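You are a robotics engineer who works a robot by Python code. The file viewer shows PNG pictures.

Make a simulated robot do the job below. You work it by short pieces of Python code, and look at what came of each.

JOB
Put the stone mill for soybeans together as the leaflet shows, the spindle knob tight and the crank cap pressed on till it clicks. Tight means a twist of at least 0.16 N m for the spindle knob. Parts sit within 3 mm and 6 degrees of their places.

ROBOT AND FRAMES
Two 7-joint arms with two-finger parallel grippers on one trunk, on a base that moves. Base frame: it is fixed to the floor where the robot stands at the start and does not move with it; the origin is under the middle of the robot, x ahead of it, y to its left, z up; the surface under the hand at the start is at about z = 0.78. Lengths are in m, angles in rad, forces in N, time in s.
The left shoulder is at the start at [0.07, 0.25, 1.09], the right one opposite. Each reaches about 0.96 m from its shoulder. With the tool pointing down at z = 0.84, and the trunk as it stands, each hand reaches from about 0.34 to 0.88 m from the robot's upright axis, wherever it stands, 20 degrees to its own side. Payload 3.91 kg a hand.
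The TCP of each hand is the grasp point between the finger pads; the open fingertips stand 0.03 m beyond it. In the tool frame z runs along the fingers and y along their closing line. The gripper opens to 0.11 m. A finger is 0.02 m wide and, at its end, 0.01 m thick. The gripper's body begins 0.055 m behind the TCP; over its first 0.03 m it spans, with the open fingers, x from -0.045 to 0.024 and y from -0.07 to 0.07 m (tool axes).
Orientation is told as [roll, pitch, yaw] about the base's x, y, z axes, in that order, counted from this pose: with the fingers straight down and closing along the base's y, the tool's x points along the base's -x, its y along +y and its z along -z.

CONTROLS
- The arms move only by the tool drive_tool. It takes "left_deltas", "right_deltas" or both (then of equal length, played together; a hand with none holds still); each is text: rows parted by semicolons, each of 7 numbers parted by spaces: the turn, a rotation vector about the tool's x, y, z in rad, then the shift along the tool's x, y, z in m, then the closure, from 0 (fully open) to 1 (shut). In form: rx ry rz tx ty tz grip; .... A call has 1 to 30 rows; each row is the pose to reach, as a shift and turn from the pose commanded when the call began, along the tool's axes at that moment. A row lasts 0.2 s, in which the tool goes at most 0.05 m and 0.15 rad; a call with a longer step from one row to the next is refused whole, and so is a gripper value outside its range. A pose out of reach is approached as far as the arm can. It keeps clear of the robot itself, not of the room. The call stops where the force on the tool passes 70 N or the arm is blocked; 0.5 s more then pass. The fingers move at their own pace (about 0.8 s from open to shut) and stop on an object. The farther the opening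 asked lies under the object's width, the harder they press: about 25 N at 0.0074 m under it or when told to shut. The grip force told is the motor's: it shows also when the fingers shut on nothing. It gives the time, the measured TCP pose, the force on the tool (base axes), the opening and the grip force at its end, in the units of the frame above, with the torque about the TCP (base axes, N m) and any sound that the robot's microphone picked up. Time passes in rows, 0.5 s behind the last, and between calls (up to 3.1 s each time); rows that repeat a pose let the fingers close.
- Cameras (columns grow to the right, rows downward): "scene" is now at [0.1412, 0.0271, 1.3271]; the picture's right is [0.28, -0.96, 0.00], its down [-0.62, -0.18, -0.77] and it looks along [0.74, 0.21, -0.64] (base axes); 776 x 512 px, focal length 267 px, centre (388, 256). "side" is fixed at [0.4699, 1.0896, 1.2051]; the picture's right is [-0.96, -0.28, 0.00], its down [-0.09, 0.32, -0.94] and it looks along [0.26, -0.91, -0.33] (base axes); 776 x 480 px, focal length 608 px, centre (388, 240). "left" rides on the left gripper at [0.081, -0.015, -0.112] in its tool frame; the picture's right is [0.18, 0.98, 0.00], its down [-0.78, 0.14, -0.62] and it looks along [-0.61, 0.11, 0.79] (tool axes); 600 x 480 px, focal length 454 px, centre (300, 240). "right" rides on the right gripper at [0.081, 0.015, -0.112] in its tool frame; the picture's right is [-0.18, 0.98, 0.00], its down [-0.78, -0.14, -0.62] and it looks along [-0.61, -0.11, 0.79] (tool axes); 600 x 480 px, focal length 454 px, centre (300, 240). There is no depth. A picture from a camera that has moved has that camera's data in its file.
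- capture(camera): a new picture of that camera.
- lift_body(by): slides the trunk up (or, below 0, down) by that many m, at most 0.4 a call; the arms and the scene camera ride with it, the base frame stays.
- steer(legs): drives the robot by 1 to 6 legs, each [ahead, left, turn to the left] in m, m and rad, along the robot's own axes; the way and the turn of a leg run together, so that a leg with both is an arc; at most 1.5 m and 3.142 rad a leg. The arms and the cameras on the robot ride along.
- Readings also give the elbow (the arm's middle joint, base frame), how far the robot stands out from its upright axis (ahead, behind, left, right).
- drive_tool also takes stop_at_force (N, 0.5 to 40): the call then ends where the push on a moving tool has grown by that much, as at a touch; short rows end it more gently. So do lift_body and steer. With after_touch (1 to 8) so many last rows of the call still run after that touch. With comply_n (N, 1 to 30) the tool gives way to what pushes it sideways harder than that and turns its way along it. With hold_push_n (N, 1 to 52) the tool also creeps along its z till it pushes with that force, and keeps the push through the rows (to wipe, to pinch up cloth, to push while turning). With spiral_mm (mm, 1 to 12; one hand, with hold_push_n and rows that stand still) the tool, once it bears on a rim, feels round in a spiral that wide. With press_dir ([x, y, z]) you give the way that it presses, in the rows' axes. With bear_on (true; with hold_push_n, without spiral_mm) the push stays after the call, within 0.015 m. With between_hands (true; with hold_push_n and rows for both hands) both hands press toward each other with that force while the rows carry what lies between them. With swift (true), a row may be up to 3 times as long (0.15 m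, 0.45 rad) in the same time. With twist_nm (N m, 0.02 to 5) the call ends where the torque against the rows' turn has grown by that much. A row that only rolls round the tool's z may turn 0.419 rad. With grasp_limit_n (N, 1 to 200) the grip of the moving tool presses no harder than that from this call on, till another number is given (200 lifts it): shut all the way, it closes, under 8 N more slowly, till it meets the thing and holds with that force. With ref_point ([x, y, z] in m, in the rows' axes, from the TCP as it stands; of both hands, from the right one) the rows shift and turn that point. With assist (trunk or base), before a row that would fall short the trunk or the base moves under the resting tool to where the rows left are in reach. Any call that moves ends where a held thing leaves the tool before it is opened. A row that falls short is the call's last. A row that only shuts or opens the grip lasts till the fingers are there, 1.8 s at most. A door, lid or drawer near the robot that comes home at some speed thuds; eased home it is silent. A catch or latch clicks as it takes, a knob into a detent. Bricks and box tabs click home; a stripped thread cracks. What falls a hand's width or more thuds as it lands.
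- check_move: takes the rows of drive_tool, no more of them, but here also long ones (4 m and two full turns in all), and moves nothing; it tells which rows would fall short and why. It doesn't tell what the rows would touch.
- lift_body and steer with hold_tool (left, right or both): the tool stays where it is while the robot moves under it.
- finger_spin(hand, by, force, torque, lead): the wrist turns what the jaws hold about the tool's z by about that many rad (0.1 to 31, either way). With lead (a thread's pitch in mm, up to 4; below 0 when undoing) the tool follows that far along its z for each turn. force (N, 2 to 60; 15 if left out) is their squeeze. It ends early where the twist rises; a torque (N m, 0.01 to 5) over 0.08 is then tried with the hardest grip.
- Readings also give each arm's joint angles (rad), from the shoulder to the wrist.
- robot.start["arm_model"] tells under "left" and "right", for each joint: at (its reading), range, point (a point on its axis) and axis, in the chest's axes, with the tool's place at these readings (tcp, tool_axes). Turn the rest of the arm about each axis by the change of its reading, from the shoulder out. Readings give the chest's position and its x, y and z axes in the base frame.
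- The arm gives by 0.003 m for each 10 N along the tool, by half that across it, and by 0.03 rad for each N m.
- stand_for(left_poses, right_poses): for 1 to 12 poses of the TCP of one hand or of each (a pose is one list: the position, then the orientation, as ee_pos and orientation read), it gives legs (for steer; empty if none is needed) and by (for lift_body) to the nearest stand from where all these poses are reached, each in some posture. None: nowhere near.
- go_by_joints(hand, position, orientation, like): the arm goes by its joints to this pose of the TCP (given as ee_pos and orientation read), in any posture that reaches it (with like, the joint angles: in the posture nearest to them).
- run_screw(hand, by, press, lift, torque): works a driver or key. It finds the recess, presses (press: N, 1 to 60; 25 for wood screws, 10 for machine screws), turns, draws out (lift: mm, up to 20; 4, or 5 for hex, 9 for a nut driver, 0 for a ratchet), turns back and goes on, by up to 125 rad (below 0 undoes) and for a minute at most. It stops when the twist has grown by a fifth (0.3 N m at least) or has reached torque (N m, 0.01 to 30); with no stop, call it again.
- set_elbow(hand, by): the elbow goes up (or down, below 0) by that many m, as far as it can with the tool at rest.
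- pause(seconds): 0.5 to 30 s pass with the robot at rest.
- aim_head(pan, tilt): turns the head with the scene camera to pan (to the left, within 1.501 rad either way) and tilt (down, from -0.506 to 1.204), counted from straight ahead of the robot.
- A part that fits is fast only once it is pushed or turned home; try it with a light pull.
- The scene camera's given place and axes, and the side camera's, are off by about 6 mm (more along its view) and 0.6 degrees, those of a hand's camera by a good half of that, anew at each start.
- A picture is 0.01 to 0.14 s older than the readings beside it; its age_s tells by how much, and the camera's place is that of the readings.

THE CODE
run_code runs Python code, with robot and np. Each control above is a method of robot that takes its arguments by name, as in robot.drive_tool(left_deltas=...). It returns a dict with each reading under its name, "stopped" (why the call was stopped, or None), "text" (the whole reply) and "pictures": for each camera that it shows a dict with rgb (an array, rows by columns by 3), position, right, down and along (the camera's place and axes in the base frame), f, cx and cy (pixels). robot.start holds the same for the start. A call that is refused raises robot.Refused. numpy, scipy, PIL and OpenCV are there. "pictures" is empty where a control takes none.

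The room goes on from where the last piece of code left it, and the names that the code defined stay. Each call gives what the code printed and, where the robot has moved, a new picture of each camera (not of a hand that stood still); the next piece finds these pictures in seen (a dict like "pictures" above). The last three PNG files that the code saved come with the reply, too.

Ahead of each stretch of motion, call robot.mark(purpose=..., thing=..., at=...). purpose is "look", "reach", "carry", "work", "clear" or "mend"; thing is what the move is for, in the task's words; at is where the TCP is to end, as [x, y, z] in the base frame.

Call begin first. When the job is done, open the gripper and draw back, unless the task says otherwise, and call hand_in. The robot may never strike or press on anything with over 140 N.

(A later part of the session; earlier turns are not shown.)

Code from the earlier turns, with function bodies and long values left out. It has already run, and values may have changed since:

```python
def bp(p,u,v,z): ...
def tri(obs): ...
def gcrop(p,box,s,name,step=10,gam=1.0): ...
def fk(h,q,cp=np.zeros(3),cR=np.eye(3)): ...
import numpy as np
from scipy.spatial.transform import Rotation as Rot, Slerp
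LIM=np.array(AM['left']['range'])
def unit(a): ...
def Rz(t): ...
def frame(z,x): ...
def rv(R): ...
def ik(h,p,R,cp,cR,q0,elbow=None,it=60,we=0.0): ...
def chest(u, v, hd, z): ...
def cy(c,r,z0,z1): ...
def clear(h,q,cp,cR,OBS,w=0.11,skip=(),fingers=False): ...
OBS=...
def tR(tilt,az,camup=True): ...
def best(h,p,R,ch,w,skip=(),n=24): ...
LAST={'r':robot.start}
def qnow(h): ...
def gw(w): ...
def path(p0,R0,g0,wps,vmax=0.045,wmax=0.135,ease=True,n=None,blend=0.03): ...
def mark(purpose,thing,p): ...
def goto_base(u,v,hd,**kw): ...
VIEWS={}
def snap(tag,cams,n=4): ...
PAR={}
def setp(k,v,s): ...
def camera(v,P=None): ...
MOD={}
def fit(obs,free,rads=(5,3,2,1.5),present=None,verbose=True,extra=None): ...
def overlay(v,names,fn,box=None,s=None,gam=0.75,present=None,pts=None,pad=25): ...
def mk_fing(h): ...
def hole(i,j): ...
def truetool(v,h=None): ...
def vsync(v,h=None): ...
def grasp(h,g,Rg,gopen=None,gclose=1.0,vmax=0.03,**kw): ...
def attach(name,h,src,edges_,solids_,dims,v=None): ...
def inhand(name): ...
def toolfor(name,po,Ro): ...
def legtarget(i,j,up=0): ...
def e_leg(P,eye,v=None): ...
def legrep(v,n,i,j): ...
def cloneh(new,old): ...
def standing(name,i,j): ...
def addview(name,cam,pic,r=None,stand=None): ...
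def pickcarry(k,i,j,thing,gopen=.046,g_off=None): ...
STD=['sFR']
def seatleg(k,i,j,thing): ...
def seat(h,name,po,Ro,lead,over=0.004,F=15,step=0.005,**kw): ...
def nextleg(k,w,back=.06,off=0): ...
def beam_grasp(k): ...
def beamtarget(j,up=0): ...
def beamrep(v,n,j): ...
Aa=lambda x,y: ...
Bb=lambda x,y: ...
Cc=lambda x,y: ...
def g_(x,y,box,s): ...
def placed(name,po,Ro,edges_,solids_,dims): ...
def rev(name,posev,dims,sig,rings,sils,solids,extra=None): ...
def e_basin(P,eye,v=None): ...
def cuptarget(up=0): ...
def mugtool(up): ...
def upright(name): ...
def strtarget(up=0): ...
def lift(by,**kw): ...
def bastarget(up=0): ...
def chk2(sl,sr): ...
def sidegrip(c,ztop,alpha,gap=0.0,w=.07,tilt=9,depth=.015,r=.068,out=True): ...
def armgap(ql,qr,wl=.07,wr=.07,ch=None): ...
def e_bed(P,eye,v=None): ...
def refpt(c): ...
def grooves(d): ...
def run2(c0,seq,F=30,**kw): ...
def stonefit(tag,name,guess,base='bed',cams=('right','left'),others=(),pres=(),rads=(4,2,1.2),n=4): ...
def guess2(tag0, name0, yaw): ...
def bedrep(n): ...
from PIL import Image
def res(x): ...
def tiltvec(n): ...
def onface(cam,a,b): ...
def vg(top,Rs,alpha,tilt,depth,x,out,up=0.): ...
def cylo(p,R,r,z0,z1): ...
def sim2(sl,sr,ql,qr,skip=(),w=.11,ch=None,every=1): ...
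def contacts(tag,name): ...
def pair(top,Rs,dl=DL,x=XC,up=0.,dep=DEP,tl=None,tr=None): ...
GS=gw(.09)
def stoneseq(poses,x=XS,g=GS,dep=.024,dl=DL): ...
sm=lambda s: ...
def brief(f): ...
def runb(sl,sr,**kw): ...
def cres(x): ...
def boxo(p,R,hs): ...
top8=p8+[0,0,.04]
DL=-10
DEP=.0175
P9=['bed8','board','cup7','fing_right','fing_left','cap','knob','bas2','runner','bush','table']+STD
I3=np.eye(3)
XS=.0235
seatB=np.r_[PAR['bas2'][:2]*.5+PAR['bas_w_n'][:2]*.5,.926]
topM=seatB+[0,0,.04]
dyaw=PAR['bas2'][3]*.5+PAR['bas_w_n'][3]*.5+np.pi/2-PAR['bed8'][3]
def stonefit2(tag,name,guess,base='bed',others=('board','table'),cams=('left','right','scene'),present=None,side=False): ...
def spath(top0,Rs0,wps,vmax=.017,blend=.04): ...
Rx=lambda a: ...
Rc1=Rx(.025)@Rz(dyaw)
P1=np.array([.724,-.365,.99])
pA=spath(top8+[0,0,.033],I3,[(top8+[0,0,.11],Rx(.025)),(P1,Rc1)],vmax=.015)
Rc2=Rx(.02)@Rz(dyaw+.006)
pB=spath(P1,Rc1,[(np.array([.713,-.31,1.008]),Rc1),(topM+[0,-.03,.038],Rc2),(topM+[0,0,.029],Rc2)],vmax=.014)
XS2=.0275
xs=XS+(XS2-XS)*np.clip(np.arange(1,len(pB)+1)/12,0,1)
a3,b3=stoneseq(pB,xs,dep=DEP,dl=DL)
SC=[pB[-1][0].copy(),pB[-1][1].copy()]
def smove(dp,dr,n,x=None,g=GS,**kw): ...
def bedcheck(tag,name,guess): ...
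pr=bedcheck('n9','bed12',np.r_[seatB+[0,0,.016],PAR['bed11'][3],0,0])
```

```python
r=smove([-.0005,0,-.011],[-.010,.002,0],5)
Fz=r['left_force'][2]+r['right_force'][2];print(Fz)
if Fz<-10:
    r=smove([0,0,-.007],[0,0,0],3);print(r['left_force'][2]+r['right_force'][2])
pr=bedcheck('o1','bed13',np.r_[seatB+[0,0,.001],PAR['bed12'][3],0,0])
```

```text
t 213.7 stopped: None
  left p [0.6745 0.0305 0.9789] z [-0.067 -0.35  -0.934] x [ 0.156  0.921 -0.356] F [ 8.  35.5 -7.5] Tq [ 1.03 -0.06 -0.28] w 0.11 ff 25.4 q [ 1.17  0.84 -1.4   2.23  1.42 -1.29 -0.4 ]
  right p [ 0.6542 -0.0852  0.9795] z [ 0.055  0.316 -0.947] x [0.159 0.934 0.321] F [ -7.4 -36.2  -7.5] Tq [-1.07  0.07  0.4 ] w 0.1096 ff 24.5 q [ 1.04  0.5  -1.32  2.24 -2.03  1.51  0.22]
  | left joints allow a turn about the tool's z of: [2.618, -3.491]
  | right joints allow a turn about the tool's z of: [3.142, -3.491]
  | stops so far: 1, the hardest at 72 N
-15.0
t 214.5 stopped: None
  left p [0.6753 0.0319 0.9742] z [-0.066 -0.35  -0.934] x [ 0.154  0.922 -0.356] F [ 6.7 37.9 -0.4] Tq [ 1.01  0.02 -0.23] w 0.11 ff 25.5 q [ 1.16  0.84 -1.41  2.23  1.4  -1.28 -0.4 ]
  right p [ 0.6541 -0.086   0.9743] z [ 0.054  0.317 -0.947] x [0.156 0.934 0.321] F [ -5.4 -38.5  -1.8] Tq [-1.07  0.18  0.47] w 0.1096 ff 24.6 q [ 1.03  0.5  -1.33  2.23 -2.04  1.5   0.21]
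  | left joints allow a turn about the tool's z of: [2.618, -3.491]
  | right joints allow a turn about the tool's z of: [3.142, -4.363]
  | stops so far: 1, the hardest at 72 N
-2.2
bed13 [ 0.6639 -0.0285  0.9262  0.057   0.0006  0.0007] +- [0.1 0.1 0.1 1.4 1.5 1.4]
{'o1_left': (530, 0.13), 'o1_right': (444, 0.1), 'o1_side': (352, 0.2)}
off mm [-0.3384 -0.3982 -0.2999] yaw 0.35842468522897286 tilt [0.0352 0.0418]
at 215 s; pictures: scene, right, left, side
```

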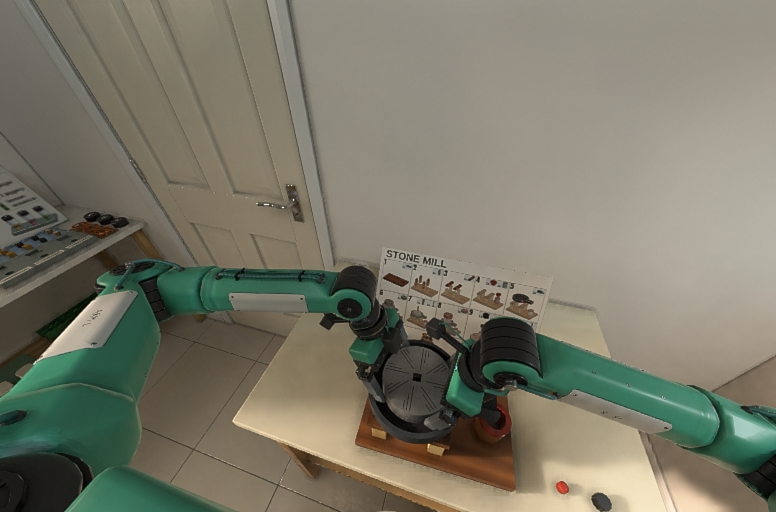

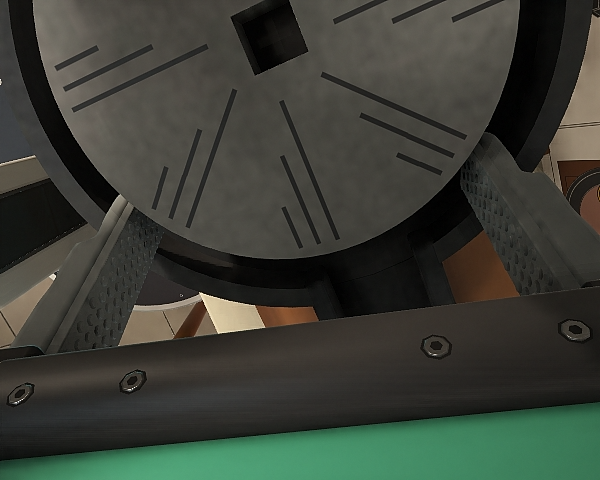

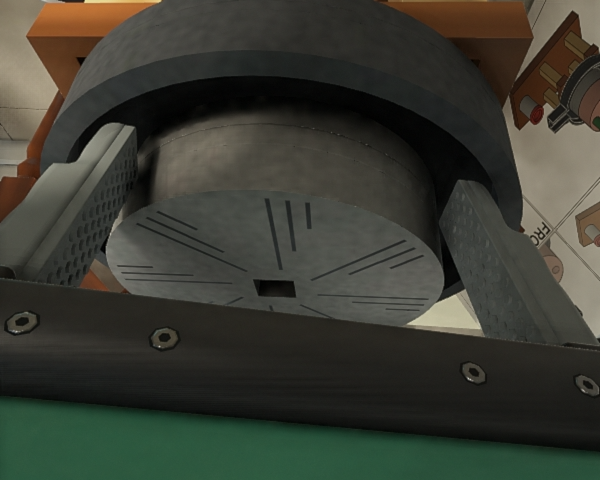

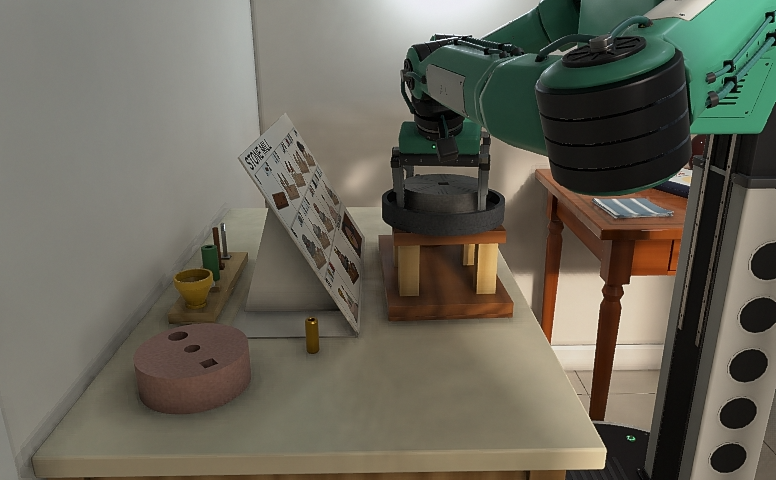

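```python
print([k for k in VIEWS if 'right' in k or 'left' in k][:200])
a=VIEWS['i2_right']['rgb'];Image.fromarray(np.clip(a,0,255).astype(np.uint8)).resize((1200,960),Image.BICUBIC).save('a.png')
snap('o2',['side'],16)
gcrop(VIEWS['o2_side']['rgb'],(155,205,275,335),9,'b.png',gam=.7)
print(camera('i2_right'))
```

```text
['s0_left', 's0_right', 's1_left', 's2_right', 'a1_left', 'a1_right', 'b1_left', 'c1_left', 'd1_left', 'a2_left', 'b2_left', 'd2_left', 'a3_left', 'b3_left', 'd3_left', 'a4_left', 'a4b_left', 'b4_left', 'd4_left', 'e0_right', 'e1_left', 'e1_right', 'f1_right', 'f1_left', 'f2_right', 'g1_left', 'g1_right', 'g2_left', 'h1_left', 'h1_right', 'i1_left', 'i1_right', 'i2_right', 'i3_right', 'i3_left', 'i4_right', 'j1_right', 'j1_left', 'j2_left', 'k1_right', 'k2_right', 'k2_left', 'k3_right', 'k3_left', 'l1_right', 'l1_left', 'l2_right', 'l2_left', 'l3_right', 'l3_left', 'l4_right', 'l4_left', 'm1_left', 'm1_right', 'm2_left', 'm2_right', 'm3_left', 'm3_right', 'm4_left', 'm4_right', 'm5_left', 'm5_right', 'm6_left', 'm6_right', 'm7_left', 'm8_right', 'm8_left', 'm9_right', 'n1_right', 'n2_right', 'n3_right', 'n4_left', 'n4_right', 'n5_left', 'n5_right', 'n6_left', 'n6_right', 'n7_left', 'n7_right', 'n8_left', 'n8_right', 'n9_left', 'n9_right', 'o1_left', 'o1_right']
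{'position': array([ 1.0643, -0.2709,  0.9829]), 'right': array([ 0.8069, -0.5764, -0.1291]), 'down': array([-0.5898, -0.7983, -0.1218]), 'along': array([-0.0329,  0.1744, -0.9841]), 'f': 453.7, 'cx': 299.5, 'cy': 239.5}
at 215 s; pictures: a.png, b.png
```

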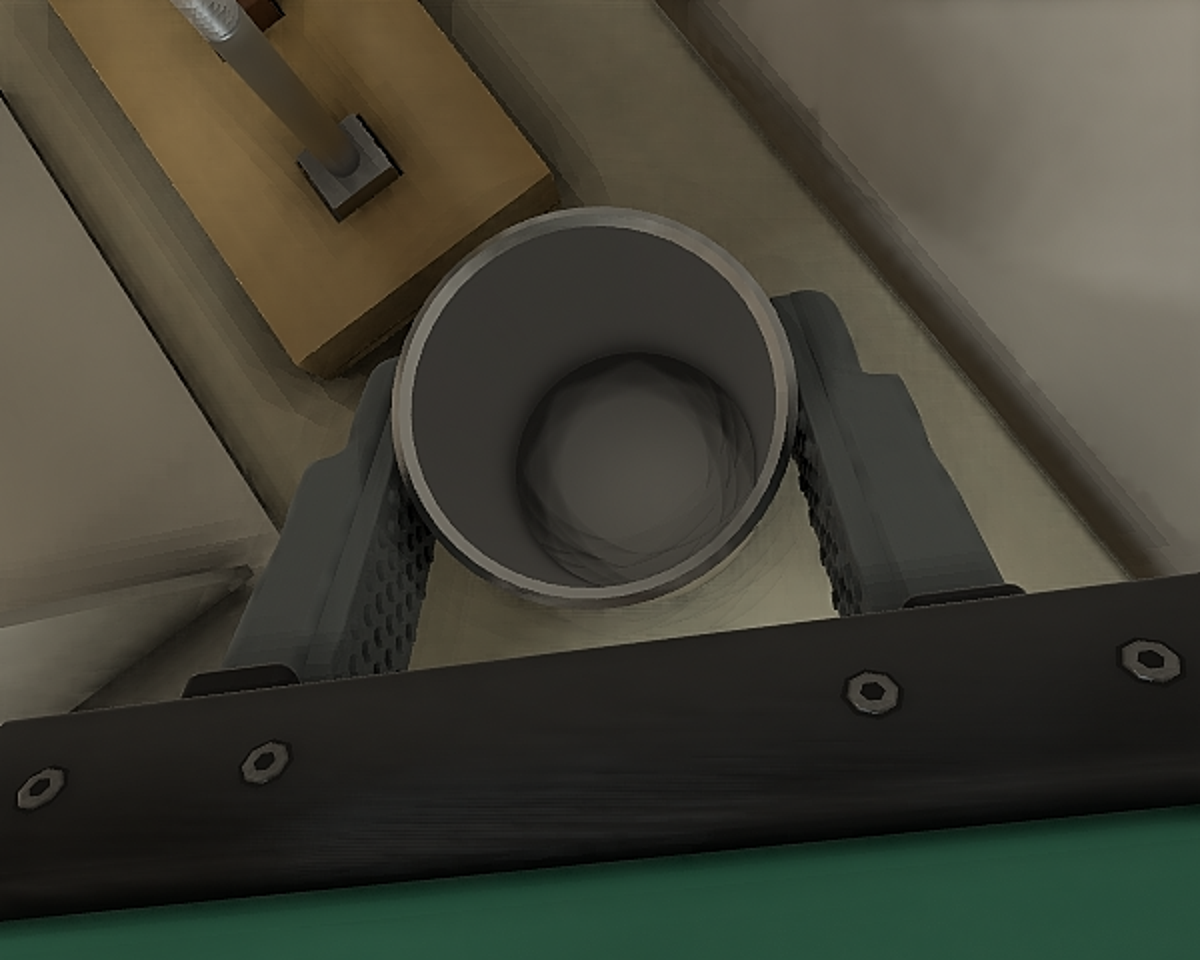

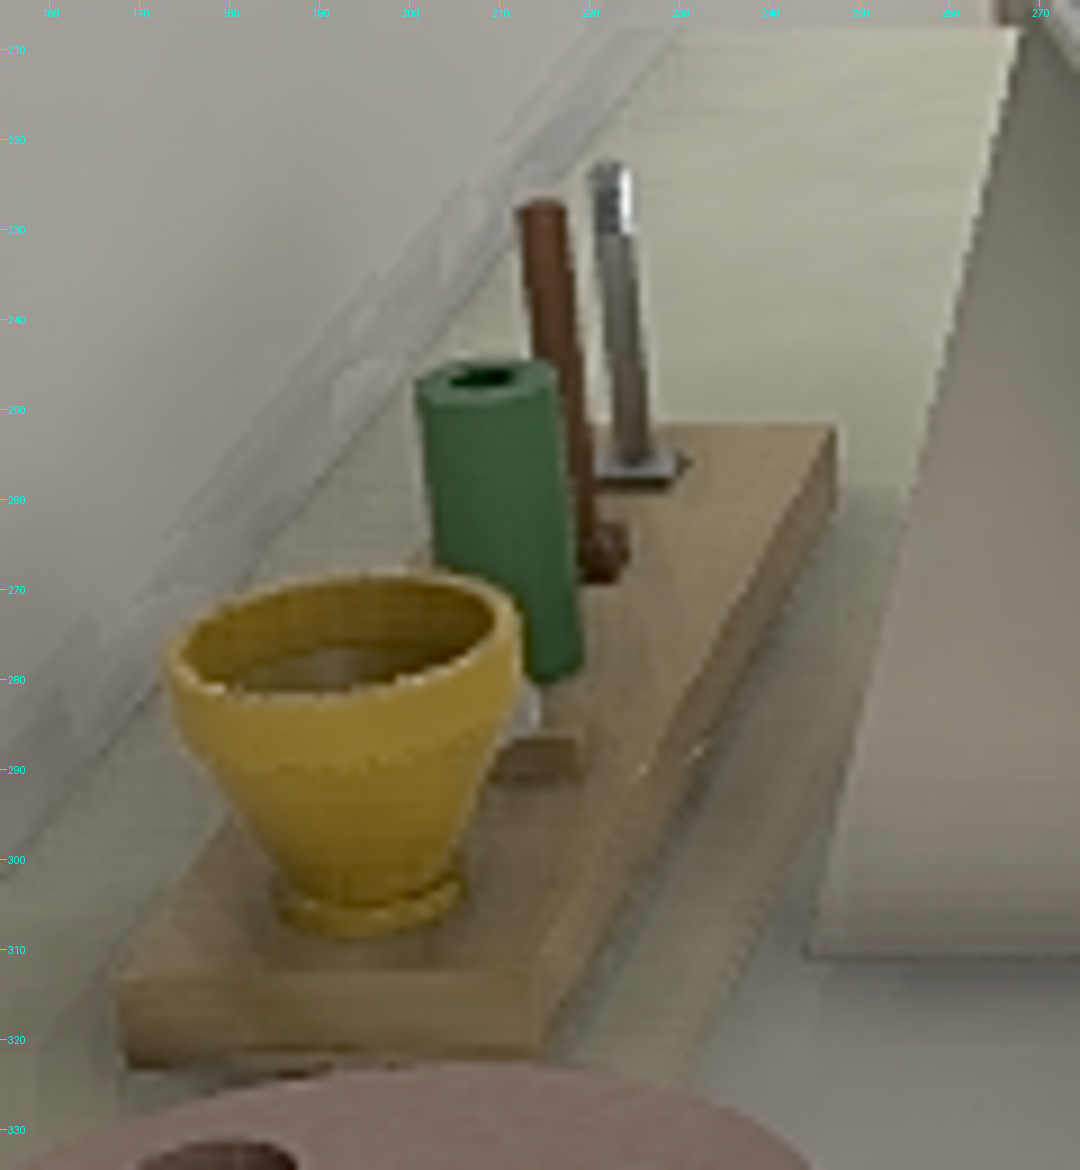

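```python
brief(OBS['leaf']);brief(OBS['stand']);brief(OBS['wall']);brief(goto_base)
cD=camera('o2_side');cI=camera('i2_right')
print(tri([(cD,224.7,256.2),(cI,173,83.5)]))
for nm,(a,b) in dict(c1=(178.5,59),c2=(198.5,84),c3=(169,103),c4=(149,77)).items(): print(nm,bp(cI,a,b,.7995))
print('rack',bp(cI,151,183,.7972),bp(cI,275.5,87,.7972),bp(cD,247.3,252,.7972),bp(cD,213.5,312.3,.7972),bp(cD,167.8,313.2,.7972))
print(OBS['hopper'].__closure__ and [c.cell_contents for c in OBS['hopper'].__closure__],[c.cell_contents for c in OBS['spindle'].__closure__],[c.cell_contents for c in OBS['pin'].__closure__],[c.cell_contents for c in OBS['sleeve'].__closure__])
print(LAST['r']['text'])
```

```text
<lambda> sd_box P (0.873, -0.08, 0.916) (0.003, 0.212, 0.152) LR () RETURN_VALUE
<lambda> np minimum sd_box P (0.935, -0.08, 0.85) (0.012, 0.127, 0.11) () sd_box P (0.955, -0.08, 0.81) (0.028, 0.127, 0.05) () () RETURN_VALUE
<lambda> sd_box P lo hi + 2 / hi lo - 2 / () RETURN_VALUE
goto_base basenow () =u0, v0 =h0 Rz h0 () np array u, u0 - v, v0 - 0 () @ =d np radians hd () h0 - =t abs t () 0.0001 bool(>) POP_JUMP_IF_FA np array np sin t () 1 np cos t () - 1 np cos t () - np sin t () () t / =A np linalg solve A, d None 2 () =a JUMP_FORWARD d None 2 =a upd robot steer () 'legs' float a 0 [] () float a 1 [] () float t () kw () =r CMD clear () print 'base' np round basenow () 4 () () r RETURN_VALUE
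(array([ 1.0533, -0.1475,  0.7995]), [array([ 0.1, -0. ]), array([ 0.2, -0.2])])
c1 [ 1.0616 -0.1395  0.7995]
c2 [ 1.0623 -0.1552  0.7995]
c3 [ 1.0467 -0.154   0.7995]
c4 [ 1.0461 -0.1378  0.7995]
rack [ 1.0195 -0.1782  0.7972] [ 1.0887 -0.1771  0.7972] [ 1.0173 -0.1746  0.7972] [1.0162 0.0815 0.7972] [1.0841 0.083  0.7972]
[(1.05, 0.055), 0.03, 0.78, 0.848] [(1.053, -0.15), 0.006, 0.78, 0.866] [(1.05, -0.1), 0.006, 0.78, 0.872] [(1.05, -0.05), 0.013, 0.78, 0.855]
time: 214.5
left_ee_pos: [0.6371, 0.2263, 0.9742]
left_orientation: [-0.008, -0.364, -1.442]
left_force: [-4.6, 38.2, -0.4]
left_torque: [0.96, 0.31, -0.23]
left_grip_width: 0.11
left_finger_force: 25.5
left_joint angles: [1.155, 0.841, -1.407, 2.229, 1.405, -1.283, -0.4]
left_elbow: [0.4284, 0.6027, 1.1394]
right_ee_pos: [0.6509, 0.1073, 0.9743]
right_orientation: [0.001, 0.327, -1.442]
right_force: [6.0, -38.4, -1.8]
right_torque: [-1.08, -0.14, 0.47]
right_grip_width: 0.1096
right_finger_force: 24.6
right_joint angles: [1.03, 0.504, -1.326, 2.232, -2.042, 1.501, 0.208]
right_elbow: [0.7593, -0.3009, 1.0716]
left joints allow a turn about the tool's z of: [2.618, -3.491]
right joints allow a turn about the tool's z of: [3.142, -4.363]
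trunk travel left (down, up): [-0.684, 0.256]
robot x, y, heading: [0.2721, -0.0038, 0.295]
stands out: [0.492, 0.29, 0.609, 0.499]
chest position: [0.2754, -0.0009, 1.2516]
chest axes: [[0.9565, 0.2916, -0.0039], [-0.2916, 0.9565, -0.0005], [0.0036, 0.0016, 1.0]]
head pan, tilt: [0.283, 0.695]
stops so far: 1, the hardest at 72 N
at 215 s; pictures: none, as the robot has not moved
```

```python
import time,itertools
RU=lambda v:1.0533-.012*(v+.1475)
RK=dict(spindle=(-.1475,.872),pin=(-.0975,.878),sleeve=(-.0475,.864),washer=(.0025,.833),hopper=(.0525,.866))
def rtool(lu,lv,cam):
    """lu: back leans toward the wall (deg); lv: back leans toward +v; cam: +1 camera toward +v"""
    z=unit(np.array([-np.tan(np.radians(lu)),-np.tan(np.radians(lv)),-1.]));return frame(z,[0,cam,0])
OBS['bed']=cy(seatB[:2],.068,.926,.966)
t0=time.time();res_=[]
for v,hd,z in itertools.product((-.08,0.02,.12),(-30,-42,-55),(1.22,1.30,1.38)):
    ch=chest(.255,v,np.radians(hd),z);row=[]
    for nm in('spindle','washer'):
        vv,zz=RK[nm];bb=(-1,)
        for lu,lv in((0,0),(6,0),(0,20),(6,20)):
            R=rtool(lu,lv,1);tip=np.array([RU(vv),vv,zz-.02]);p=tip-R[:,2]*.02
            b=best('left',p,R,ch,.03,skip=(),n=12)
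            if b and b[0][0]>bb[0]: bb=(b[0][0],b[0][1],b[0][2],lu,lv,b[1])
        row.append(bb)
    print(v,hd,z,row)
print(time.time()-t0)
```

```text
-0.08 -30 1.22 [(0.0252, 'leaf', 'fore', 0, 0, np.float64(-1.05)), (0.0029, 'leaf', 'fore', 6, 0, np.float64(-1.05))]
-0.08 -30 1.3 [(0.0282, 'wall', 'body', 0, 0, np.float64(-1.05)), (0.01, 'leaf', 'fore', 6, 0, np.float64(-1.05))]
-0.08 -30 1.38 [(0.0278, 'wall', 'body', 0, 0, np.float64(-1.05)), (0.0131, 'leaf', 'fore', 6, 20, np.float64(-0.52))]
-0.08 -42 1.22 [(0.0288, 'wall', 'body', 0, 0, np.float64(-1.05)), (0.0126, 'leaf', 'fore', 0, 20, np.float64(0.52))]
-0.08 -42 1.3 [(0.0284, 'wall', 'body', 0, 0, np.float64(-1.05)), (0.0175, 'leaf', 'fore', 6, 0, np.float64(-1.05))]
-0.08 -42 1.38 [(0.0283, 'leaf', 'fore', 0, 0, np.float64(1.05)), (0.0174, 'wall', 'body', 6, 0, np.float64(-1.05))]
-0.08 -55 1.22 [(0.0295, 'wall', 'body', 0, 0, np.float64(0.52)), (0.029, 'leaf', 'fore', 0, 0, np.float64(0.0))]
-0.08 -55 1.3 [(0.029, 'wall', 'body', 0, 20, np.float64(-1.05)), (0.0181, 'wall', 'body', 6, 0, np.float64(-1.05))]
-0.08 -55 1.38 [(0.029, 'wall', 'body', 0, 0, np.float64(1.05)), (0.0187, 'leaf', 'fore', 0, 20, np.float64(-0.52))]
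0.02 -30 1.22 [(0.0178, 'leaf', 'fore', 0, 0, np.float64(-1.05)), (0.0026, 'leaf', 'fore', 6, 0, np.float64(-1.05))]
0.02 -30 1.3 [(0.0207, 'leaf', 'fore', 0, 0, np.float64(-1.05)), (0.0078, 'leaf', 'fore', 6, 0, np.float64(-1.05))]
0.02 -30 1.38 [(0.0176, 'leaf', 'fore', 0, 20, np.float64(-1.05)), (0.0058, 'leaf', 'fore', 6, 0, np.float64(-1.05))]
0.02 -42 1.22 [(0.0285, 'wall', 'body', 0, 0, np.float64(-1.05)), (0.0137, 'leaf', 'fore', 6, 0, np.float64(-1.05))]
0.02 -42 1.3 [(0.0283, 'wall', 'body', 0, 20, np.float64(-1.05)), (0.0173, 'wall', 'body', 6, 0, np.float64(-1.05))]
0.02 -42 1.38 [(0.0279, 'wall', 'body', 0, 20, np.float64(-1.05)), (0.017, 'wall', 'body', 6, 0, np.float64(-1.05))]
0.02 -55 1.22 [(0.0294, 'wall', 'body', 0, 20, np.float64(0.52)), (0.028, 'leaf', 'fore', 0, 0, np.float64(0.0))]
0.02 -55 1.3 [(0.0286, 'wall', 'body', 0, 20, np.float64(-1.05)), (0.0177, 'wall', 'body', 6, 0, np.float64(-1.05))]
0.02 -55 1.38 [(0.0285, 'leaf', 'fore', 0, 0, np.float64(1.05)), (0.0227, 'leaf', 'fore', 0, 20, np.float64(-0.52))]
0.12 -30 1.22 [(0.0035, 'leaf', 'fore', 0, 20, np.float64(-1.05)), (0.0008, 'leaf', 'fore', 6, 20, np.float64(-1.05))]
0.12 -30 1.3 [(-1,), (-0.0018, 'leaf', 'fore', 6, 20, np.float64(-1.05))]
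0.12 -30 1.38 [(-1,), (-0.0114, 'leaf', 'fore', 0, 20, np.float64(-1.05))]
0.12 -42 1.22 [(0.0211, 'leaf', 'fore', 0, 0, np.float64(-1.05)), (0.014, 'leaf', 'fore', 6, 20, np.float64(-1.05))]
0.12 -42 1.3 [(0.024, 'leaf', 'fore', 0, 20, np.float64(-1.05)), (0.0169, 'leaf', 'fore', 6, 0, np.float64(-1.05))]
0.12 -42 1.38 [(0.0223, 'leaf', 'fore', 0, 20, np.float64(-1.05)), (0.0157, 'leaf', 'fore', 6, 0, np.float64(-1.05))]
0.12 -55 1.22 [(0.0286, 'wall', 'body', 0, 20, np.float64(-1.05)), (0.0202, 'leaf', 'fore', 0, 20, np.float64(-0.52))]
0.12 -55 1.3 [(0.0283, 'wall', 'body', 0, 20, np.float64(-1.05)), (0.0182, 'leaf', 'fore', 0, 0, np.float64(-1.05))]
0.12 -55 1.38 [(0.0279, 'wall', 'body', 0, 20, np.float64(-1.05)), (0.0199, 'leaf', 'fore', 0, 0, np.float64(-1.05))]
13.058723449707031
at 215 s; pictures: none, as the robot has not moved
```

```python
def simq(h,seq,q,ch,skip=(),w=.04,pr=True):
    wl=(9,);em=0;qs=[]
    for i,s_ in enumerate(seq):
        q,e=ik(h,s_[0],s_[1],*ch,q)[:2];em=max(em,e);qs.append(q)
        a=clear(h,q,*ch,OBS,w,skip,True)
        if a[0]<wl[0]: wl=a+(i,)
    qs=np.array(qs);mg=np.min(np.minimum(qs-LIM[:,0],LIM[:,1]-qs),0)
    if pr: print('  ',h,len(seq),wl,'ik %.4f'%em,'q',np.round(q,2),'margin j%d %.2f'%(mg.argmin()+1,mg.min()),'elbow',np.round(fk(h,q,*ch)[2][3],2))
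    return q
Rv=rtool(0,0,1);ctr=seatB[:2]
RKs=('spindle','pin','sleeve','hopper','rack','bush')
for S in((.255,.11,-52,1.28),(.255,.08,-55,1.25),(.255,.12,-60,1.25),(.255,.12,-60,1.32)):
    print(S);ch=chest(S[0],S[1],np.radians(S[2]),S[3]);q=qnow('left');p,R=fk('left',q,*ch)[:2];p=p+[0,0,.06]
    for nm in RK:
        vv,zz=RK[nm];g_=np.array([RU(vv),vv,zz])
        s=path(p,R,0,[(np.array([.9,vv*.7,1.16]),Rv,0),(np.r_[g_[:2],1.14],Rv,0),(g_,Rv,0)],blend=.05)
        print(nm,end='');q=simq('left',s,q,ch,RKs)
        p=np.r_[ctr,1.06];R=Rv
        s=path(g_,Rv,0,[(np.r_[g_[:2],1.17],Rv,0),(np.array([.85,vv*.5,1.18]),Rv,0),(p+[0,0,.06],Rv,0),(p,Rv,0)],blend=.05)
        q=simq('left',s,q,ch,RKs,pr=nm=='spindle')
```

```text
(0.255, 0.11, -52, 1.28)
spindle   left 20 (0.0117, 'leaf', 'fore', 19) ik 0.0000 q [ 1.16  0.78 -1.41  0.96  1.41 -1.3  -0.48] margin j6 0.24 elbow [0.87 0.16 1.17]
   left 20 (0.0218, 'leaf', 'fore', 0) ik 0.0000 q [ 1.32  1.09 -1.41  2.46  1.45 -1.62  0.69] margin j4 0.05 elbow [0.88 0.27 1.23]
pin   left 18 (0.0196, 'leaf', 'fore', 17) ik 0.0000 q [ 1.14  0.91 -1.43  1.11  1.42 -1.28 -0.46] margin j4 0.08 elbow [0.88 0.21 1.18]
sleeve   left 18 (0.0136, 'leaf', 'fore', 17) ik 0.0000 q [ 1.1   1.02 -1.45  1.2   1.44 -1.22 -0.47] margin j4 0.08 elbow [0.88 0.25 1.18]
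washer   left 18 (-0.003, 'leaf', 'fore', 17) ik 0.0000 q [ 1.05  1.09 -1.5   1.24  1.47 -1.13 -0.51] margin j4 0.07 elbow [0.87 0.28 1.18]
hopper   left 18 (0.0203, 'leaf', 'fore', 17) ik 0.0000 q [ 1.1   1.23 -1.54  1.36  1.5  -1.13 -0.52] margin j4 0.07 elbow [0.87 0.33 1.21]
(0.255, 0.08, -55, 1.25)
spindle   left 21 (0.0109, 'leaf', 'fore', 20) ik 0.0000 q [ 1.15  0.97 -1.39  1.15  1.43 -1.32 -0.43] margin j6 0.18 elbow [0.89 0.17 1.16]
   left 20 (0.0204, 'leaf', 'fore', 0) ik 0.0159 q [ 0.82  1.12 -0.74  2.51  1.52 -1.9   0.65] margin j4 0.00 elbow [0.87 0.25 1.14]
pin   left 18 (-0.0135, 'leaf', 'fore', 17) ik 0.0074 q [ 0.8   1.02 -0.85  1.27  1.2  -1.49 -0.48] margin j4 0.00 elbow [0.87 0.22 1.11]
sleeve   left 18 (-0.022, 'leaf', 'fore', 17) ik 0.0084 q [ 0.63  1.09 -0.72  1.34  1.21 -1.46 -0.51] margin j4 0.00 elbow [0.86 0.26 1.1 ]
washer   left 18 (-0.0441, 'leaf', 'fore', 17) ik 0.0093 q [ 0.41  1.11 -0.54  1.37  1.18 -1.41 -0.57] margin j4 0.00 elbow [0.84 0.3  1.09]
hopper   left 18 (-0.0106, 'leaf', 'fore', 17) ik 0.0109 q [ 0.18  1.2  -0.28  1.47  1.21 -1.45 -0.61] margin j4 0.00 elbow [0.83 0.34 1.11]
(0.255, 0.12, -60, 1.25)
spindle   left 21 (0.0138, 'leaf', 'fore', 20) ik 0.0000 q [ 1.14  1.02 -1.38  1.13  1.44 -1.31 -0.41] margin j6 0.18 elbow [0.89 0.17 1.16]
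   left 20 (0.0231, 'leaf', 'fore', 0) ik 0.0072 q [ 1.11  1.24 -1.08  2.51  1.55 -1.72  0.72] margin j4 0.00 elbow [0.89 0.26 1.2 ]
pin   left 18 (0.0099, 'leaf', 'fore', 17) ik 0.0000 q [ 0.94  1.12 -1.12  1.26  1.36 -1.37 -0.42] margin j4 0.00 elbow [0.89 0.22 1.15]
sleeve   left 18 (-0.0044, 'leaf', 'fore', 17) ik 0.0002 q [ 0.69  1.18 -0.88  1.34  1.31 -1.37 -0.45] margin j4 0.00 elbow [0.88 0.27 1.13]
washer   left 18 (-0.0277, 'leaf', 'fore', 17) ik 0.0013 q [ 0.41  1.21 -0.62  1.37  1.27 -1.33 -0.51] margin j4 0.00 elbow [0.86 0.31 1.12]
hopper   left 18 (-0.0003, 'leaf', 'fore', 17) ik 0.0029 q [ 0.08  1.28 -0.26  1.48  1.29 -1.38 -0.54] margin j4 0.00 elbow [0.85 0.35 1.13]
(0.255, 0.12, -60, 1.32)
spindle   left 21 (0.0243, 'leaf', 'fore', 20) ik 0.0000 q [ 1.05  0.94 -1.4   1.    1.45 -1.2  -0.46] margin j4 0.25 elbow [0.88 0.15 1.2 ]
   left 20 (0.0307, 'wall', 'body', 0) ik 0.0022 q [ 1.12  1.26 -1.37  2.51  1.31 -1.54  0.71] margin j4 0.00 elbow [0.89 0.26 1.26]
pin   left 18 (0.0303, 'leaf', 'fore', 17) ik 0.0000 q [ 0.99  1.06 -1.36  1.15  1.44 -1.19 -0.45] margin j4 0.02 elbow [0.89 0.2  1.21]
sleeve   left 18 (0.0229, 'leaf', 'fore', 17) ik 0.0000 q [ 0.89  1.15 -1.32  1.22  1.45 -1.13 -0.46] margin j4 0.02 elbow [0.88 0.24 1.21]
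washer   left 18 (0.0065, 'leaf', 'fore', 17) ik 0.0000 q [ 0.77  1.21 -1.29  1.24  1.47 -1.04 -0.51] margin j4 0.02 elbow [0.88 0.27 1.21]
hopper   left 18 (0.0279, 'leaf', 'fore', 17) ik 0.0000 q [ 0.71  1.35 -1.24  1.36  1.5  -1.03 -0.53] margin j4 0.01 elbow [0.87 0.32 1.25]
at 215 s; pictures: none, as the robot has not moved
```

```python
def evalS(S,q0):
    ch=chest(S[0],S[1],np.radians(S[2]),S[3]);out={}
    def go(q,a,b,n=6):
        for f_ in np.linspace(0,1,n+1)[1:]:
            q,e=ik('left',a[0]+(b[0]-a[0])*f_,Rot.from_rotvec(rv(b[1]@a[1].T)*f_).as_matrix()@a[1],*ch,q)[:2]
        return q,e
    a=fk('left',q0,*ch)[:2];mid=(np.array([.92,-.04,1.16]),Rv);qm,_=go(q0,a,mid,10)
    for nm,lu,lv in(('spindle',0,0),('sleeve',0,0),('washer',4,0),('washer',4,15)):
        vv,zz=RK[nm];R=rtool(lu,lv,1);g_=np.array([RU(vv),vv,zz-.025])-R[:,2]*.025
        q,e=go(qm,mid,(g_,R));c=clear('left',q,*ch,OBS,.04,RKs,True);out[nm+str(lv)]=(c[0] if e<.001 else -1,c[1][:4],round(q[3],2))
    for nm,p in(('mill',np.r_[ctr,1.07]),('hop',np.r_[ctr+[0,.043],1.09])):
        q,e=go(qm,mid,(p,Rv));out[nm]=(round(q[3],2),round(q[5],2))
    return out
for v,hd,z in itertools.product((.12,.16,.20),(-50,-58,-66),(1.28,1.34)):
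    print(v,hd,z,{k:tuple(float(x) if not isinstance(x,str) else x for x in v_) for k,v_ in evalS((.26,v,hd,z),qnow('left')).items()})
```

```text
0.12 -50 1.28 {'spindle0': (0.0101, 'leaf', 0.91), 'sleeve0': (0.0109, 'leaf', 1.17), 'washer0': (-0.0025, 'leaf', 1.15), 'washer15': (0.0023, 'leaf', 1.22), 'mill': (2.42, -1.65), 'hop': (2.51, -1.68)}
0.12 -50 1.34 {'spindle0': (0.0175, 'leaf', 0.75), 'sleeve0': (0.0183, 'leaf', 1.05), 'washer0': (0.0053, 'leaf', 1.0), 'washer15': (0.004, 'leaf', 1.08), 'mill': (2.39, -1.58), 'hop': (2.5, -1.59)}
0.12 -58 1.28 {'spindle0': (0.0187, 'leaf', 1.07), 'sleeve0': (0.0211, 'leaf', 1.29), 'washer0': (0.0111, 'leaf', 1.25), 'washer15': (0.013, 'leaf', 1.31), 'mill': (2.51, -1.64), 'hop': (2.51, -1.81)}
0.12 -58 1.34 {'spindle0': (0.0256, 'leaf', 0.94), 'sleeve0': (0.0275, 'leaf', 1.17), 'washer0': (0.0182, 'leaf', 1.12), 'washer15': (0.0166, 'leaf', 1.18), 'mill': (2.49, -1.54), 'hop': (2.51, -1.66)}
0.12 -66 1.28 {'spindle0': (0.0287, 'leaf', 1.2), 'sleeve0': (0.0305, 'leaf', 1.38), 'washer0': (0.0209, 'tabl', 1.33), 'washer15': (0.0185, 'tabl', 1.37), 'mill': (2.51, -1.71), 'hop': (2.51, -1.69)}
0.12 -66 1.34 {'spindle0': (0.0308, 'wall', 1.08), 'sleeve0': (0.0319, 'wall', 1.27), 'washer0': (0.021, 'tabl', 1.2), 'washer15': (0.0185, 'tabl', 1.24), 'mill': (2.51, -1.53), 'hop': (2.51, -1.54)}
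0.16 -50 1.28 {'spindle0': (0.007, 'leaf', 0.74), 'sleeve0': (0.0085, 'leaf', 1.08), 'washer0': (-0.0057, 'leaf', 1.07), 'washer15': (0.0026, 'leaf', 1.16), 'mill': (2.32, -1.66), 'hop': (2.43, -1.68)}
0.16 -50 1.34 {'spindle0': (0.0136, 'leaf', 0.55), 'sleeve0': (0.0159, 'leaf', 0.94), 'washer0': (0.0022, 'leaf', 0.92), 'washer15': (0.0023, 'leaf', 1.01), 'mill': (2.3, -1.6), 'hop': (2.41, -1.61)}
0.16 -58 1.28 {'spindle0': (0.015, 'leaf', 0.95), 'sleeve0': (0.0182, 'leaf', 1.21), 'washer0': (0.0079, 'leaf', 1.19), 'washer15': (0.0123, 'leaf', 1.26), 'mill': (2.43, -1.64), 'hop': (2.51, -1.68)}
0.16 -58 1.34 {'spindle0': (0.0218, 'leaf', 0.8), 'sleeve0': (0.0245, 'leaf', 1.09), 'washer0': (0.0142, 'leaf', 1.05), 'washer15': (0.0144, 'leaf', 1.13), 'mill': (2.4, -1.56), 'hop': (2.51, -1.56)}
0.16 -66 1.28 {'spindle0': (0.0246, 'leaf', 1.09), 'sleeve0': (0.0278, 'leaf', 1.31), 'washer0': (0.0206, 'leaf', 1.28), 'washer15': (0.0185, 'tabl', 1.34), 'mill': (2.51, -1.61), 'hop': (2.51, -1.74)}
0.16 -66 1.34 {'spindle0': (0.0305, 'leaf', 0.97), 'sleeve0': (0.0319, 'wall', 1.2), 'washer0': (0.0209, 'tabl', 1.15), 'washer15': (0.0185, 'tabl', 1.21), 'mill': (2.49, -1.5), 'hop': (2.51, -1.58)}
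0.2 -50 1.28 {'spindle0': (0.003, 'leaf', 0.5), 'sleeve0': (0.006, 'leaf', 0.96), 'washer0': (-0.009, 'leaf', 0.97), 'washer15': (0.0025, 'leaf', 1.09), 'mill': (2.22, -1.67), 'hop': (2.33, -1.69)}
0.2 -50 1.34 {'spindle0': (-1.0, 'leaf', 0.19), 'sleeve0': (0.013, 'leaf', 0.82), 'washer0': (-0.0013, 'leaf', 0.8), 'washer15': (0.0003, 'leaf', 0.93), 'mill': (2.2, -1.6), 'hop': (2.32, -1.62)}
0.2 -58 1.28 {'spindle0': (0.011, 'leaf', 0.79), 'sleeve0': (0.0149, 'leaf', 1.12), 'washer0': (0.0035, 'leaf', 1.11), 'washer15': (0.0117, 'leaf', 1.2), 'mill': (2.33, -1.65), 'hop': (2.43, -1.67)}
0.2 -58 1.34 {'spindle0': (0.0171, 'leaf', 0.61), 'sleeve0': (0.0213, 'leaf', 0.99), 'washer0': (0.0101, 'leaf', 0.97), 'washer15': (0.0121, 'leaf', 1.06), 'mill': (2.3, -1.58), 'hop': (2.42, -1.59)}
0.2 -66 1.28 {'spindle0': (0.0198, 'leaf', 0.97), 'sleeve0': (0.0249, 'leaf', 1.23), 'washer0': (0.017, 'leaf', 1.22), 'washer15': (0.0185, 'tabl', 1.29), 'mill': (2.42, -1.62), 'hop': (2.51, -1.66)}
0.2 -66 1.34 {'spindle0': (0.0257, 'leaf', 0.83), 'sleeve0': (0.0303, 'leaf', 1.11), 'washer0': (0.0209, 'tabl', 1.08), 'washer15': (0.0185, 'tabl', 1.16), 'mill': (2.4, -1.53), 'hop': (2.51, -1.53)}
at 215 s; pictures: none, as the robot has not moved
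```

```python
cS=camera('m1_scene');print('leg foot',bp(cS,312,477,0),bp(cS,318,470,0),bp(cS,303,472,0))
print({k:tuple(float(x) if not isinstance(x,str) else x for x in v_) for k,v_ in evalS((.26,.15,-57,1.36),qnow('left')).items()})
t0_,R0_=SC
a=[];b=[]
for x,up,g in((.031,0,0),(.037,0,0),(.0415,.002,0),(.044,.012,0),(.05,.03,0)):
    L,Rr=pair(t0_,R0_,dl=DL,x=x,dep=DEP,up=up);a.append((L[0],L[1],g));b.append((Rr[0],Rr[1],g))
RR=tR(0,75,True)
l1=path(a[-1][0],a[-1][1],0,[(a[-1][0]+[.02,.05,.04],tR(10,260,False),gw(.06))],n=6)
r1=path(b[-1][0],b[-1][1],0,[(b[-1][0]+[.01,-.05,.03],b[-1][1],gw(.1)),(np.array([.70,-.24,1.03]),RR,gw(.06))],n=6)
sl=a+l1;sr=b+r1
sim2(sl[2:],sr[2:],qnow('left'),qnow('right'),skip=('bed',));chk2(sl,sr)
a_=VIEWS['m1_scene']['rgb'];gcrop(a_,(220,400,420,512),6,'a.png',gam=.7)
```

```text
leg foot [0.571  0.3502 0.    ] [0.6002 0.3367 0.    ] [0.5751 0.3966 0.    ]
{'spindle0': (0.023, 'leaf', 0.76), 'sleeve0': (0.0257, 'leaf', 1.05), 'washer0': (0.0152, 'leaf', 1.0), 'washer15': (0.014, 'leaf', 1.08), 'mill': (2.39, -1.53), 'hop': (2.51, -1.53)}
L (-0.0001, 'basin', 'fing', 0) R (0.0026, 'basin', 'fing', 0) gap (0.062, 'body', 'cam', 0) ik 0.0002 [ 1.33  0.91 -1.36  2.23  1.54 -1.52 -0.44] [ 1.2   0.76 -1.25  2.21 -1.75  1.77  0.08]
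check2: every row is in reach
at 215 s; pictures: scene, side, a.png
```

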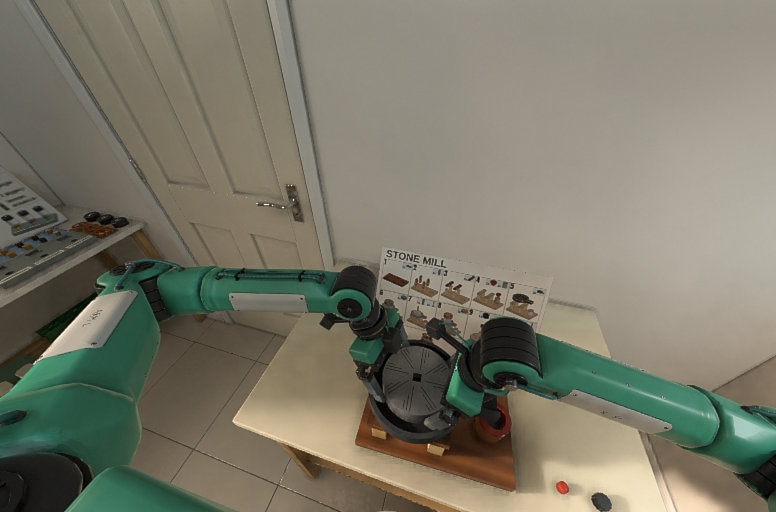

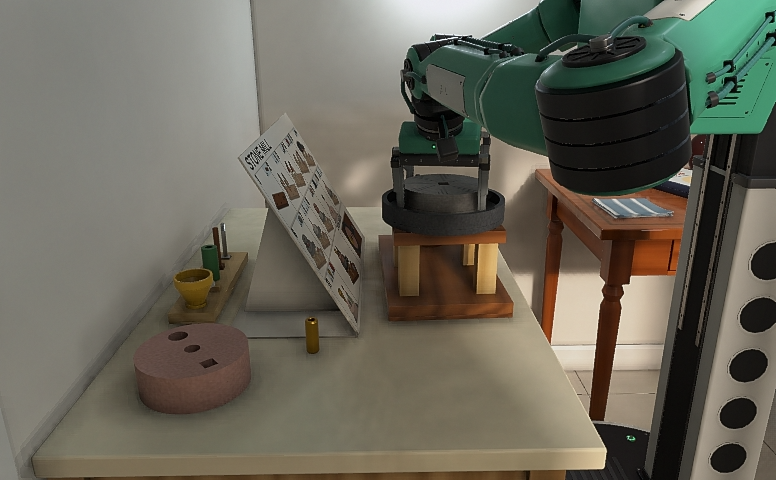

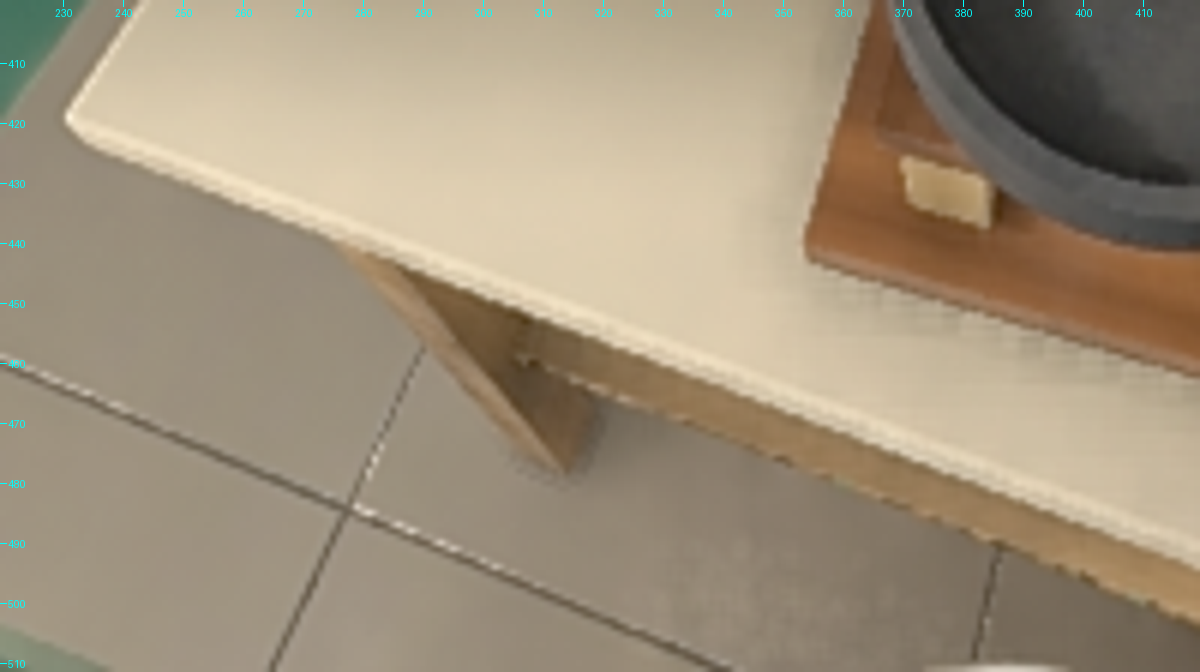

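```python
tt=PAR['bed13'][:3]+[0,0,.04];print(t0_-tt,np.degrees(rv(R0_)))
a=[];b=[]
for x,up,f_ in((.031,0,.2),(.036,0,.4),(.040,.001,.6),(.0425,.006,.7),(.046,.02,.7)):
    L,Rr=pair(t0_+(tt-t0_)*[f_,f_,0],Rot.from_rotvec(rv(R0_)*[1-f_,1-f_,1]).as_matrix(),dl=DL,x=x,dep=DEP,up=up);a.append((L[0],L[1],0));b.append((Rr[0],Rr[1],0))
l1=path(a[-1][0],a[-1][1],0,[(a[-1][0]+[.005,.015,.025],a[-1][1],0),(a[-1][0]+[.03,.07,.05],tR(8,260,False),gw(.08))],n=6)
r1=path(b[-1][0],b[-1][1],0,[(b[-1][0]+[.0,-.03,.03],b[-1][1],0),(np.array([.70,-.24,1.03]),RR,gw(.08))],n=6)
sl=a+l1;sr=b+r1
sim2(sl[3:],sr[3:],qnow('left'),qnow('right'))
mark('clear','bed stone',sl[-1][0])
r=runb(sl,sr)
```

```text
[-0.0011 -0.0021  0.0023] [-1.3752  0.3422 -0.1027]
L (0.0002, 'bed', 'fing', 0) R (0.002, 'bed', 'fing', 0) gap (0.064, 'body', 'cam', 0) ik 0.0001 [ 1.34  0.93 -1.36  2.21  1.54 -1.55 -0.48] [ 1.21  0.76 -1.25  2.21 -1.75  1.77  0.08]
t 217.9 stopped: None
  left p [0.7052 0.1069 1.0433] z [-0.028 -0.141 -0.99 ] x [ 0.171  0.975 -0.144] F [-0.2 -0.1 -0.2] Tq [ 0.02  0.03 -0.01] w 0.0799 ff 0.1 q [ 1.36  0.93 -1.37  2.22  1.56 -1.54 -0.48]
  right p [ 0.7019 -0.2372  1.0299] z [-0.004 -0.001 -1.   ] x [ 0.263  0.965 -0.002] F [-0.1 -0.2 -1.2] Tq [-0.01  0.    0.  ] w 0.0797 ff 0.1 q [ 1.22  0.76 -1.26  2.21 -1.74  1.77  0.1 ]
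  | left joints allow a turn about the tool's z of: [2.443, -3.491]
  | right joints allow a turn about the tool's z of: [2.967, -2.967]
  | stops so far: 1, the hardest at 72 N
at 218 s; pictures: scene, right, left, side
```

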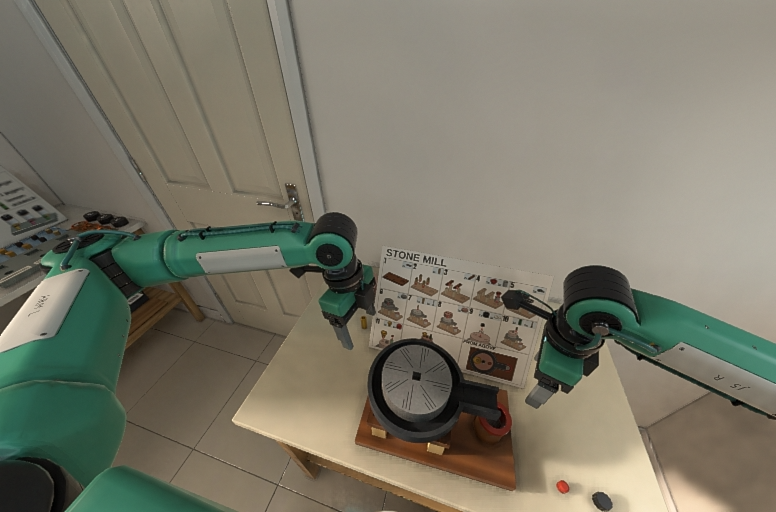

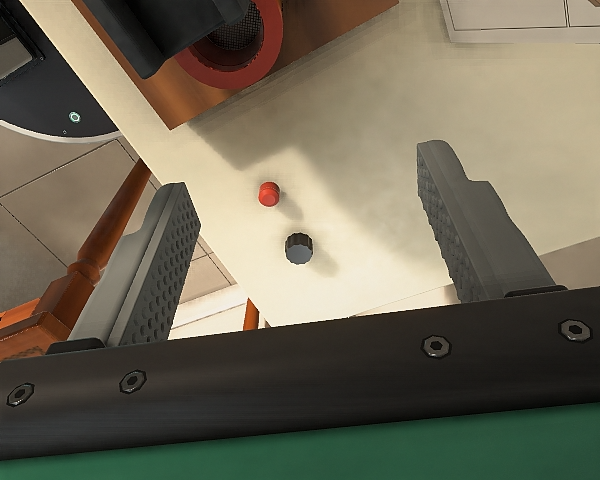

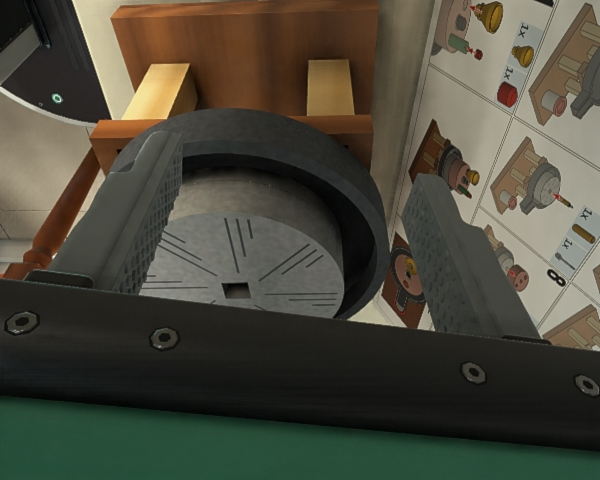

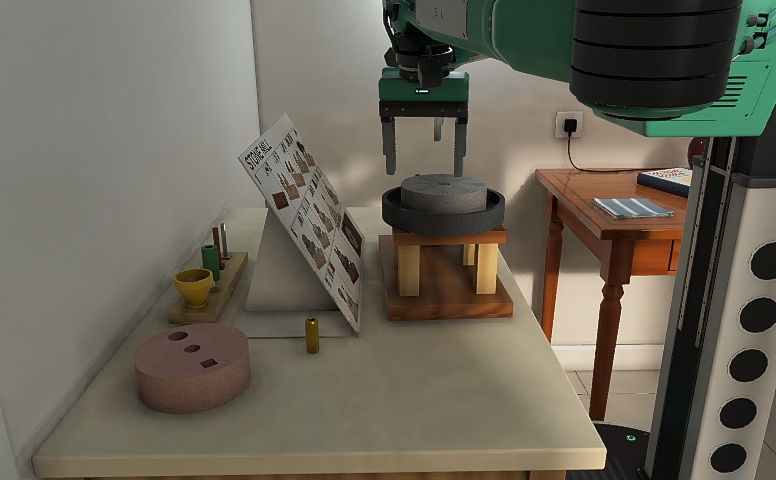

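```python
snap('p1',['scene','side','left','right'],10)
setp('bedW',PAR['bed13'],[.002]*3+[.02]*3);MOD['bedW']=dict(MOD['bed'],pose='bedW')
P9=['bedW','board','cup7','fing_right','fing_left','cap','knob','bas2','runner','bush','table']+STD
fit({'p1_left':['bedW','bas2','board','sNL','sFL'],'p1_scene':['bedW','bas2','board','table'],'p1_side':['bedW','bas2','board','runner','table']},['bedW','view_p1_left','view_p1_scene'],rads=(5,3,2,1.5),present=P9)
gcrop(VIEWS['p1_scene']['rgb'],(362,240,562,395),7,'a.png',gam=.8)
gcrop(VIEWS['p1_left']['rgb'],(390,0,600,340),4,'b.png',gam=.8)
```

```text
bedW [ 0.6637 -0.0275  0.9264  0.0671  0.001   0.0007] +- [0.1 0.2 0.2 2.6 2.8 2.5]
{'p1_left': (579, 0.21), 'p1_scene': (699, 0.26), 'p1_side': (678, 0.16)}
at 218 s; pictures: a.png, b.png
```

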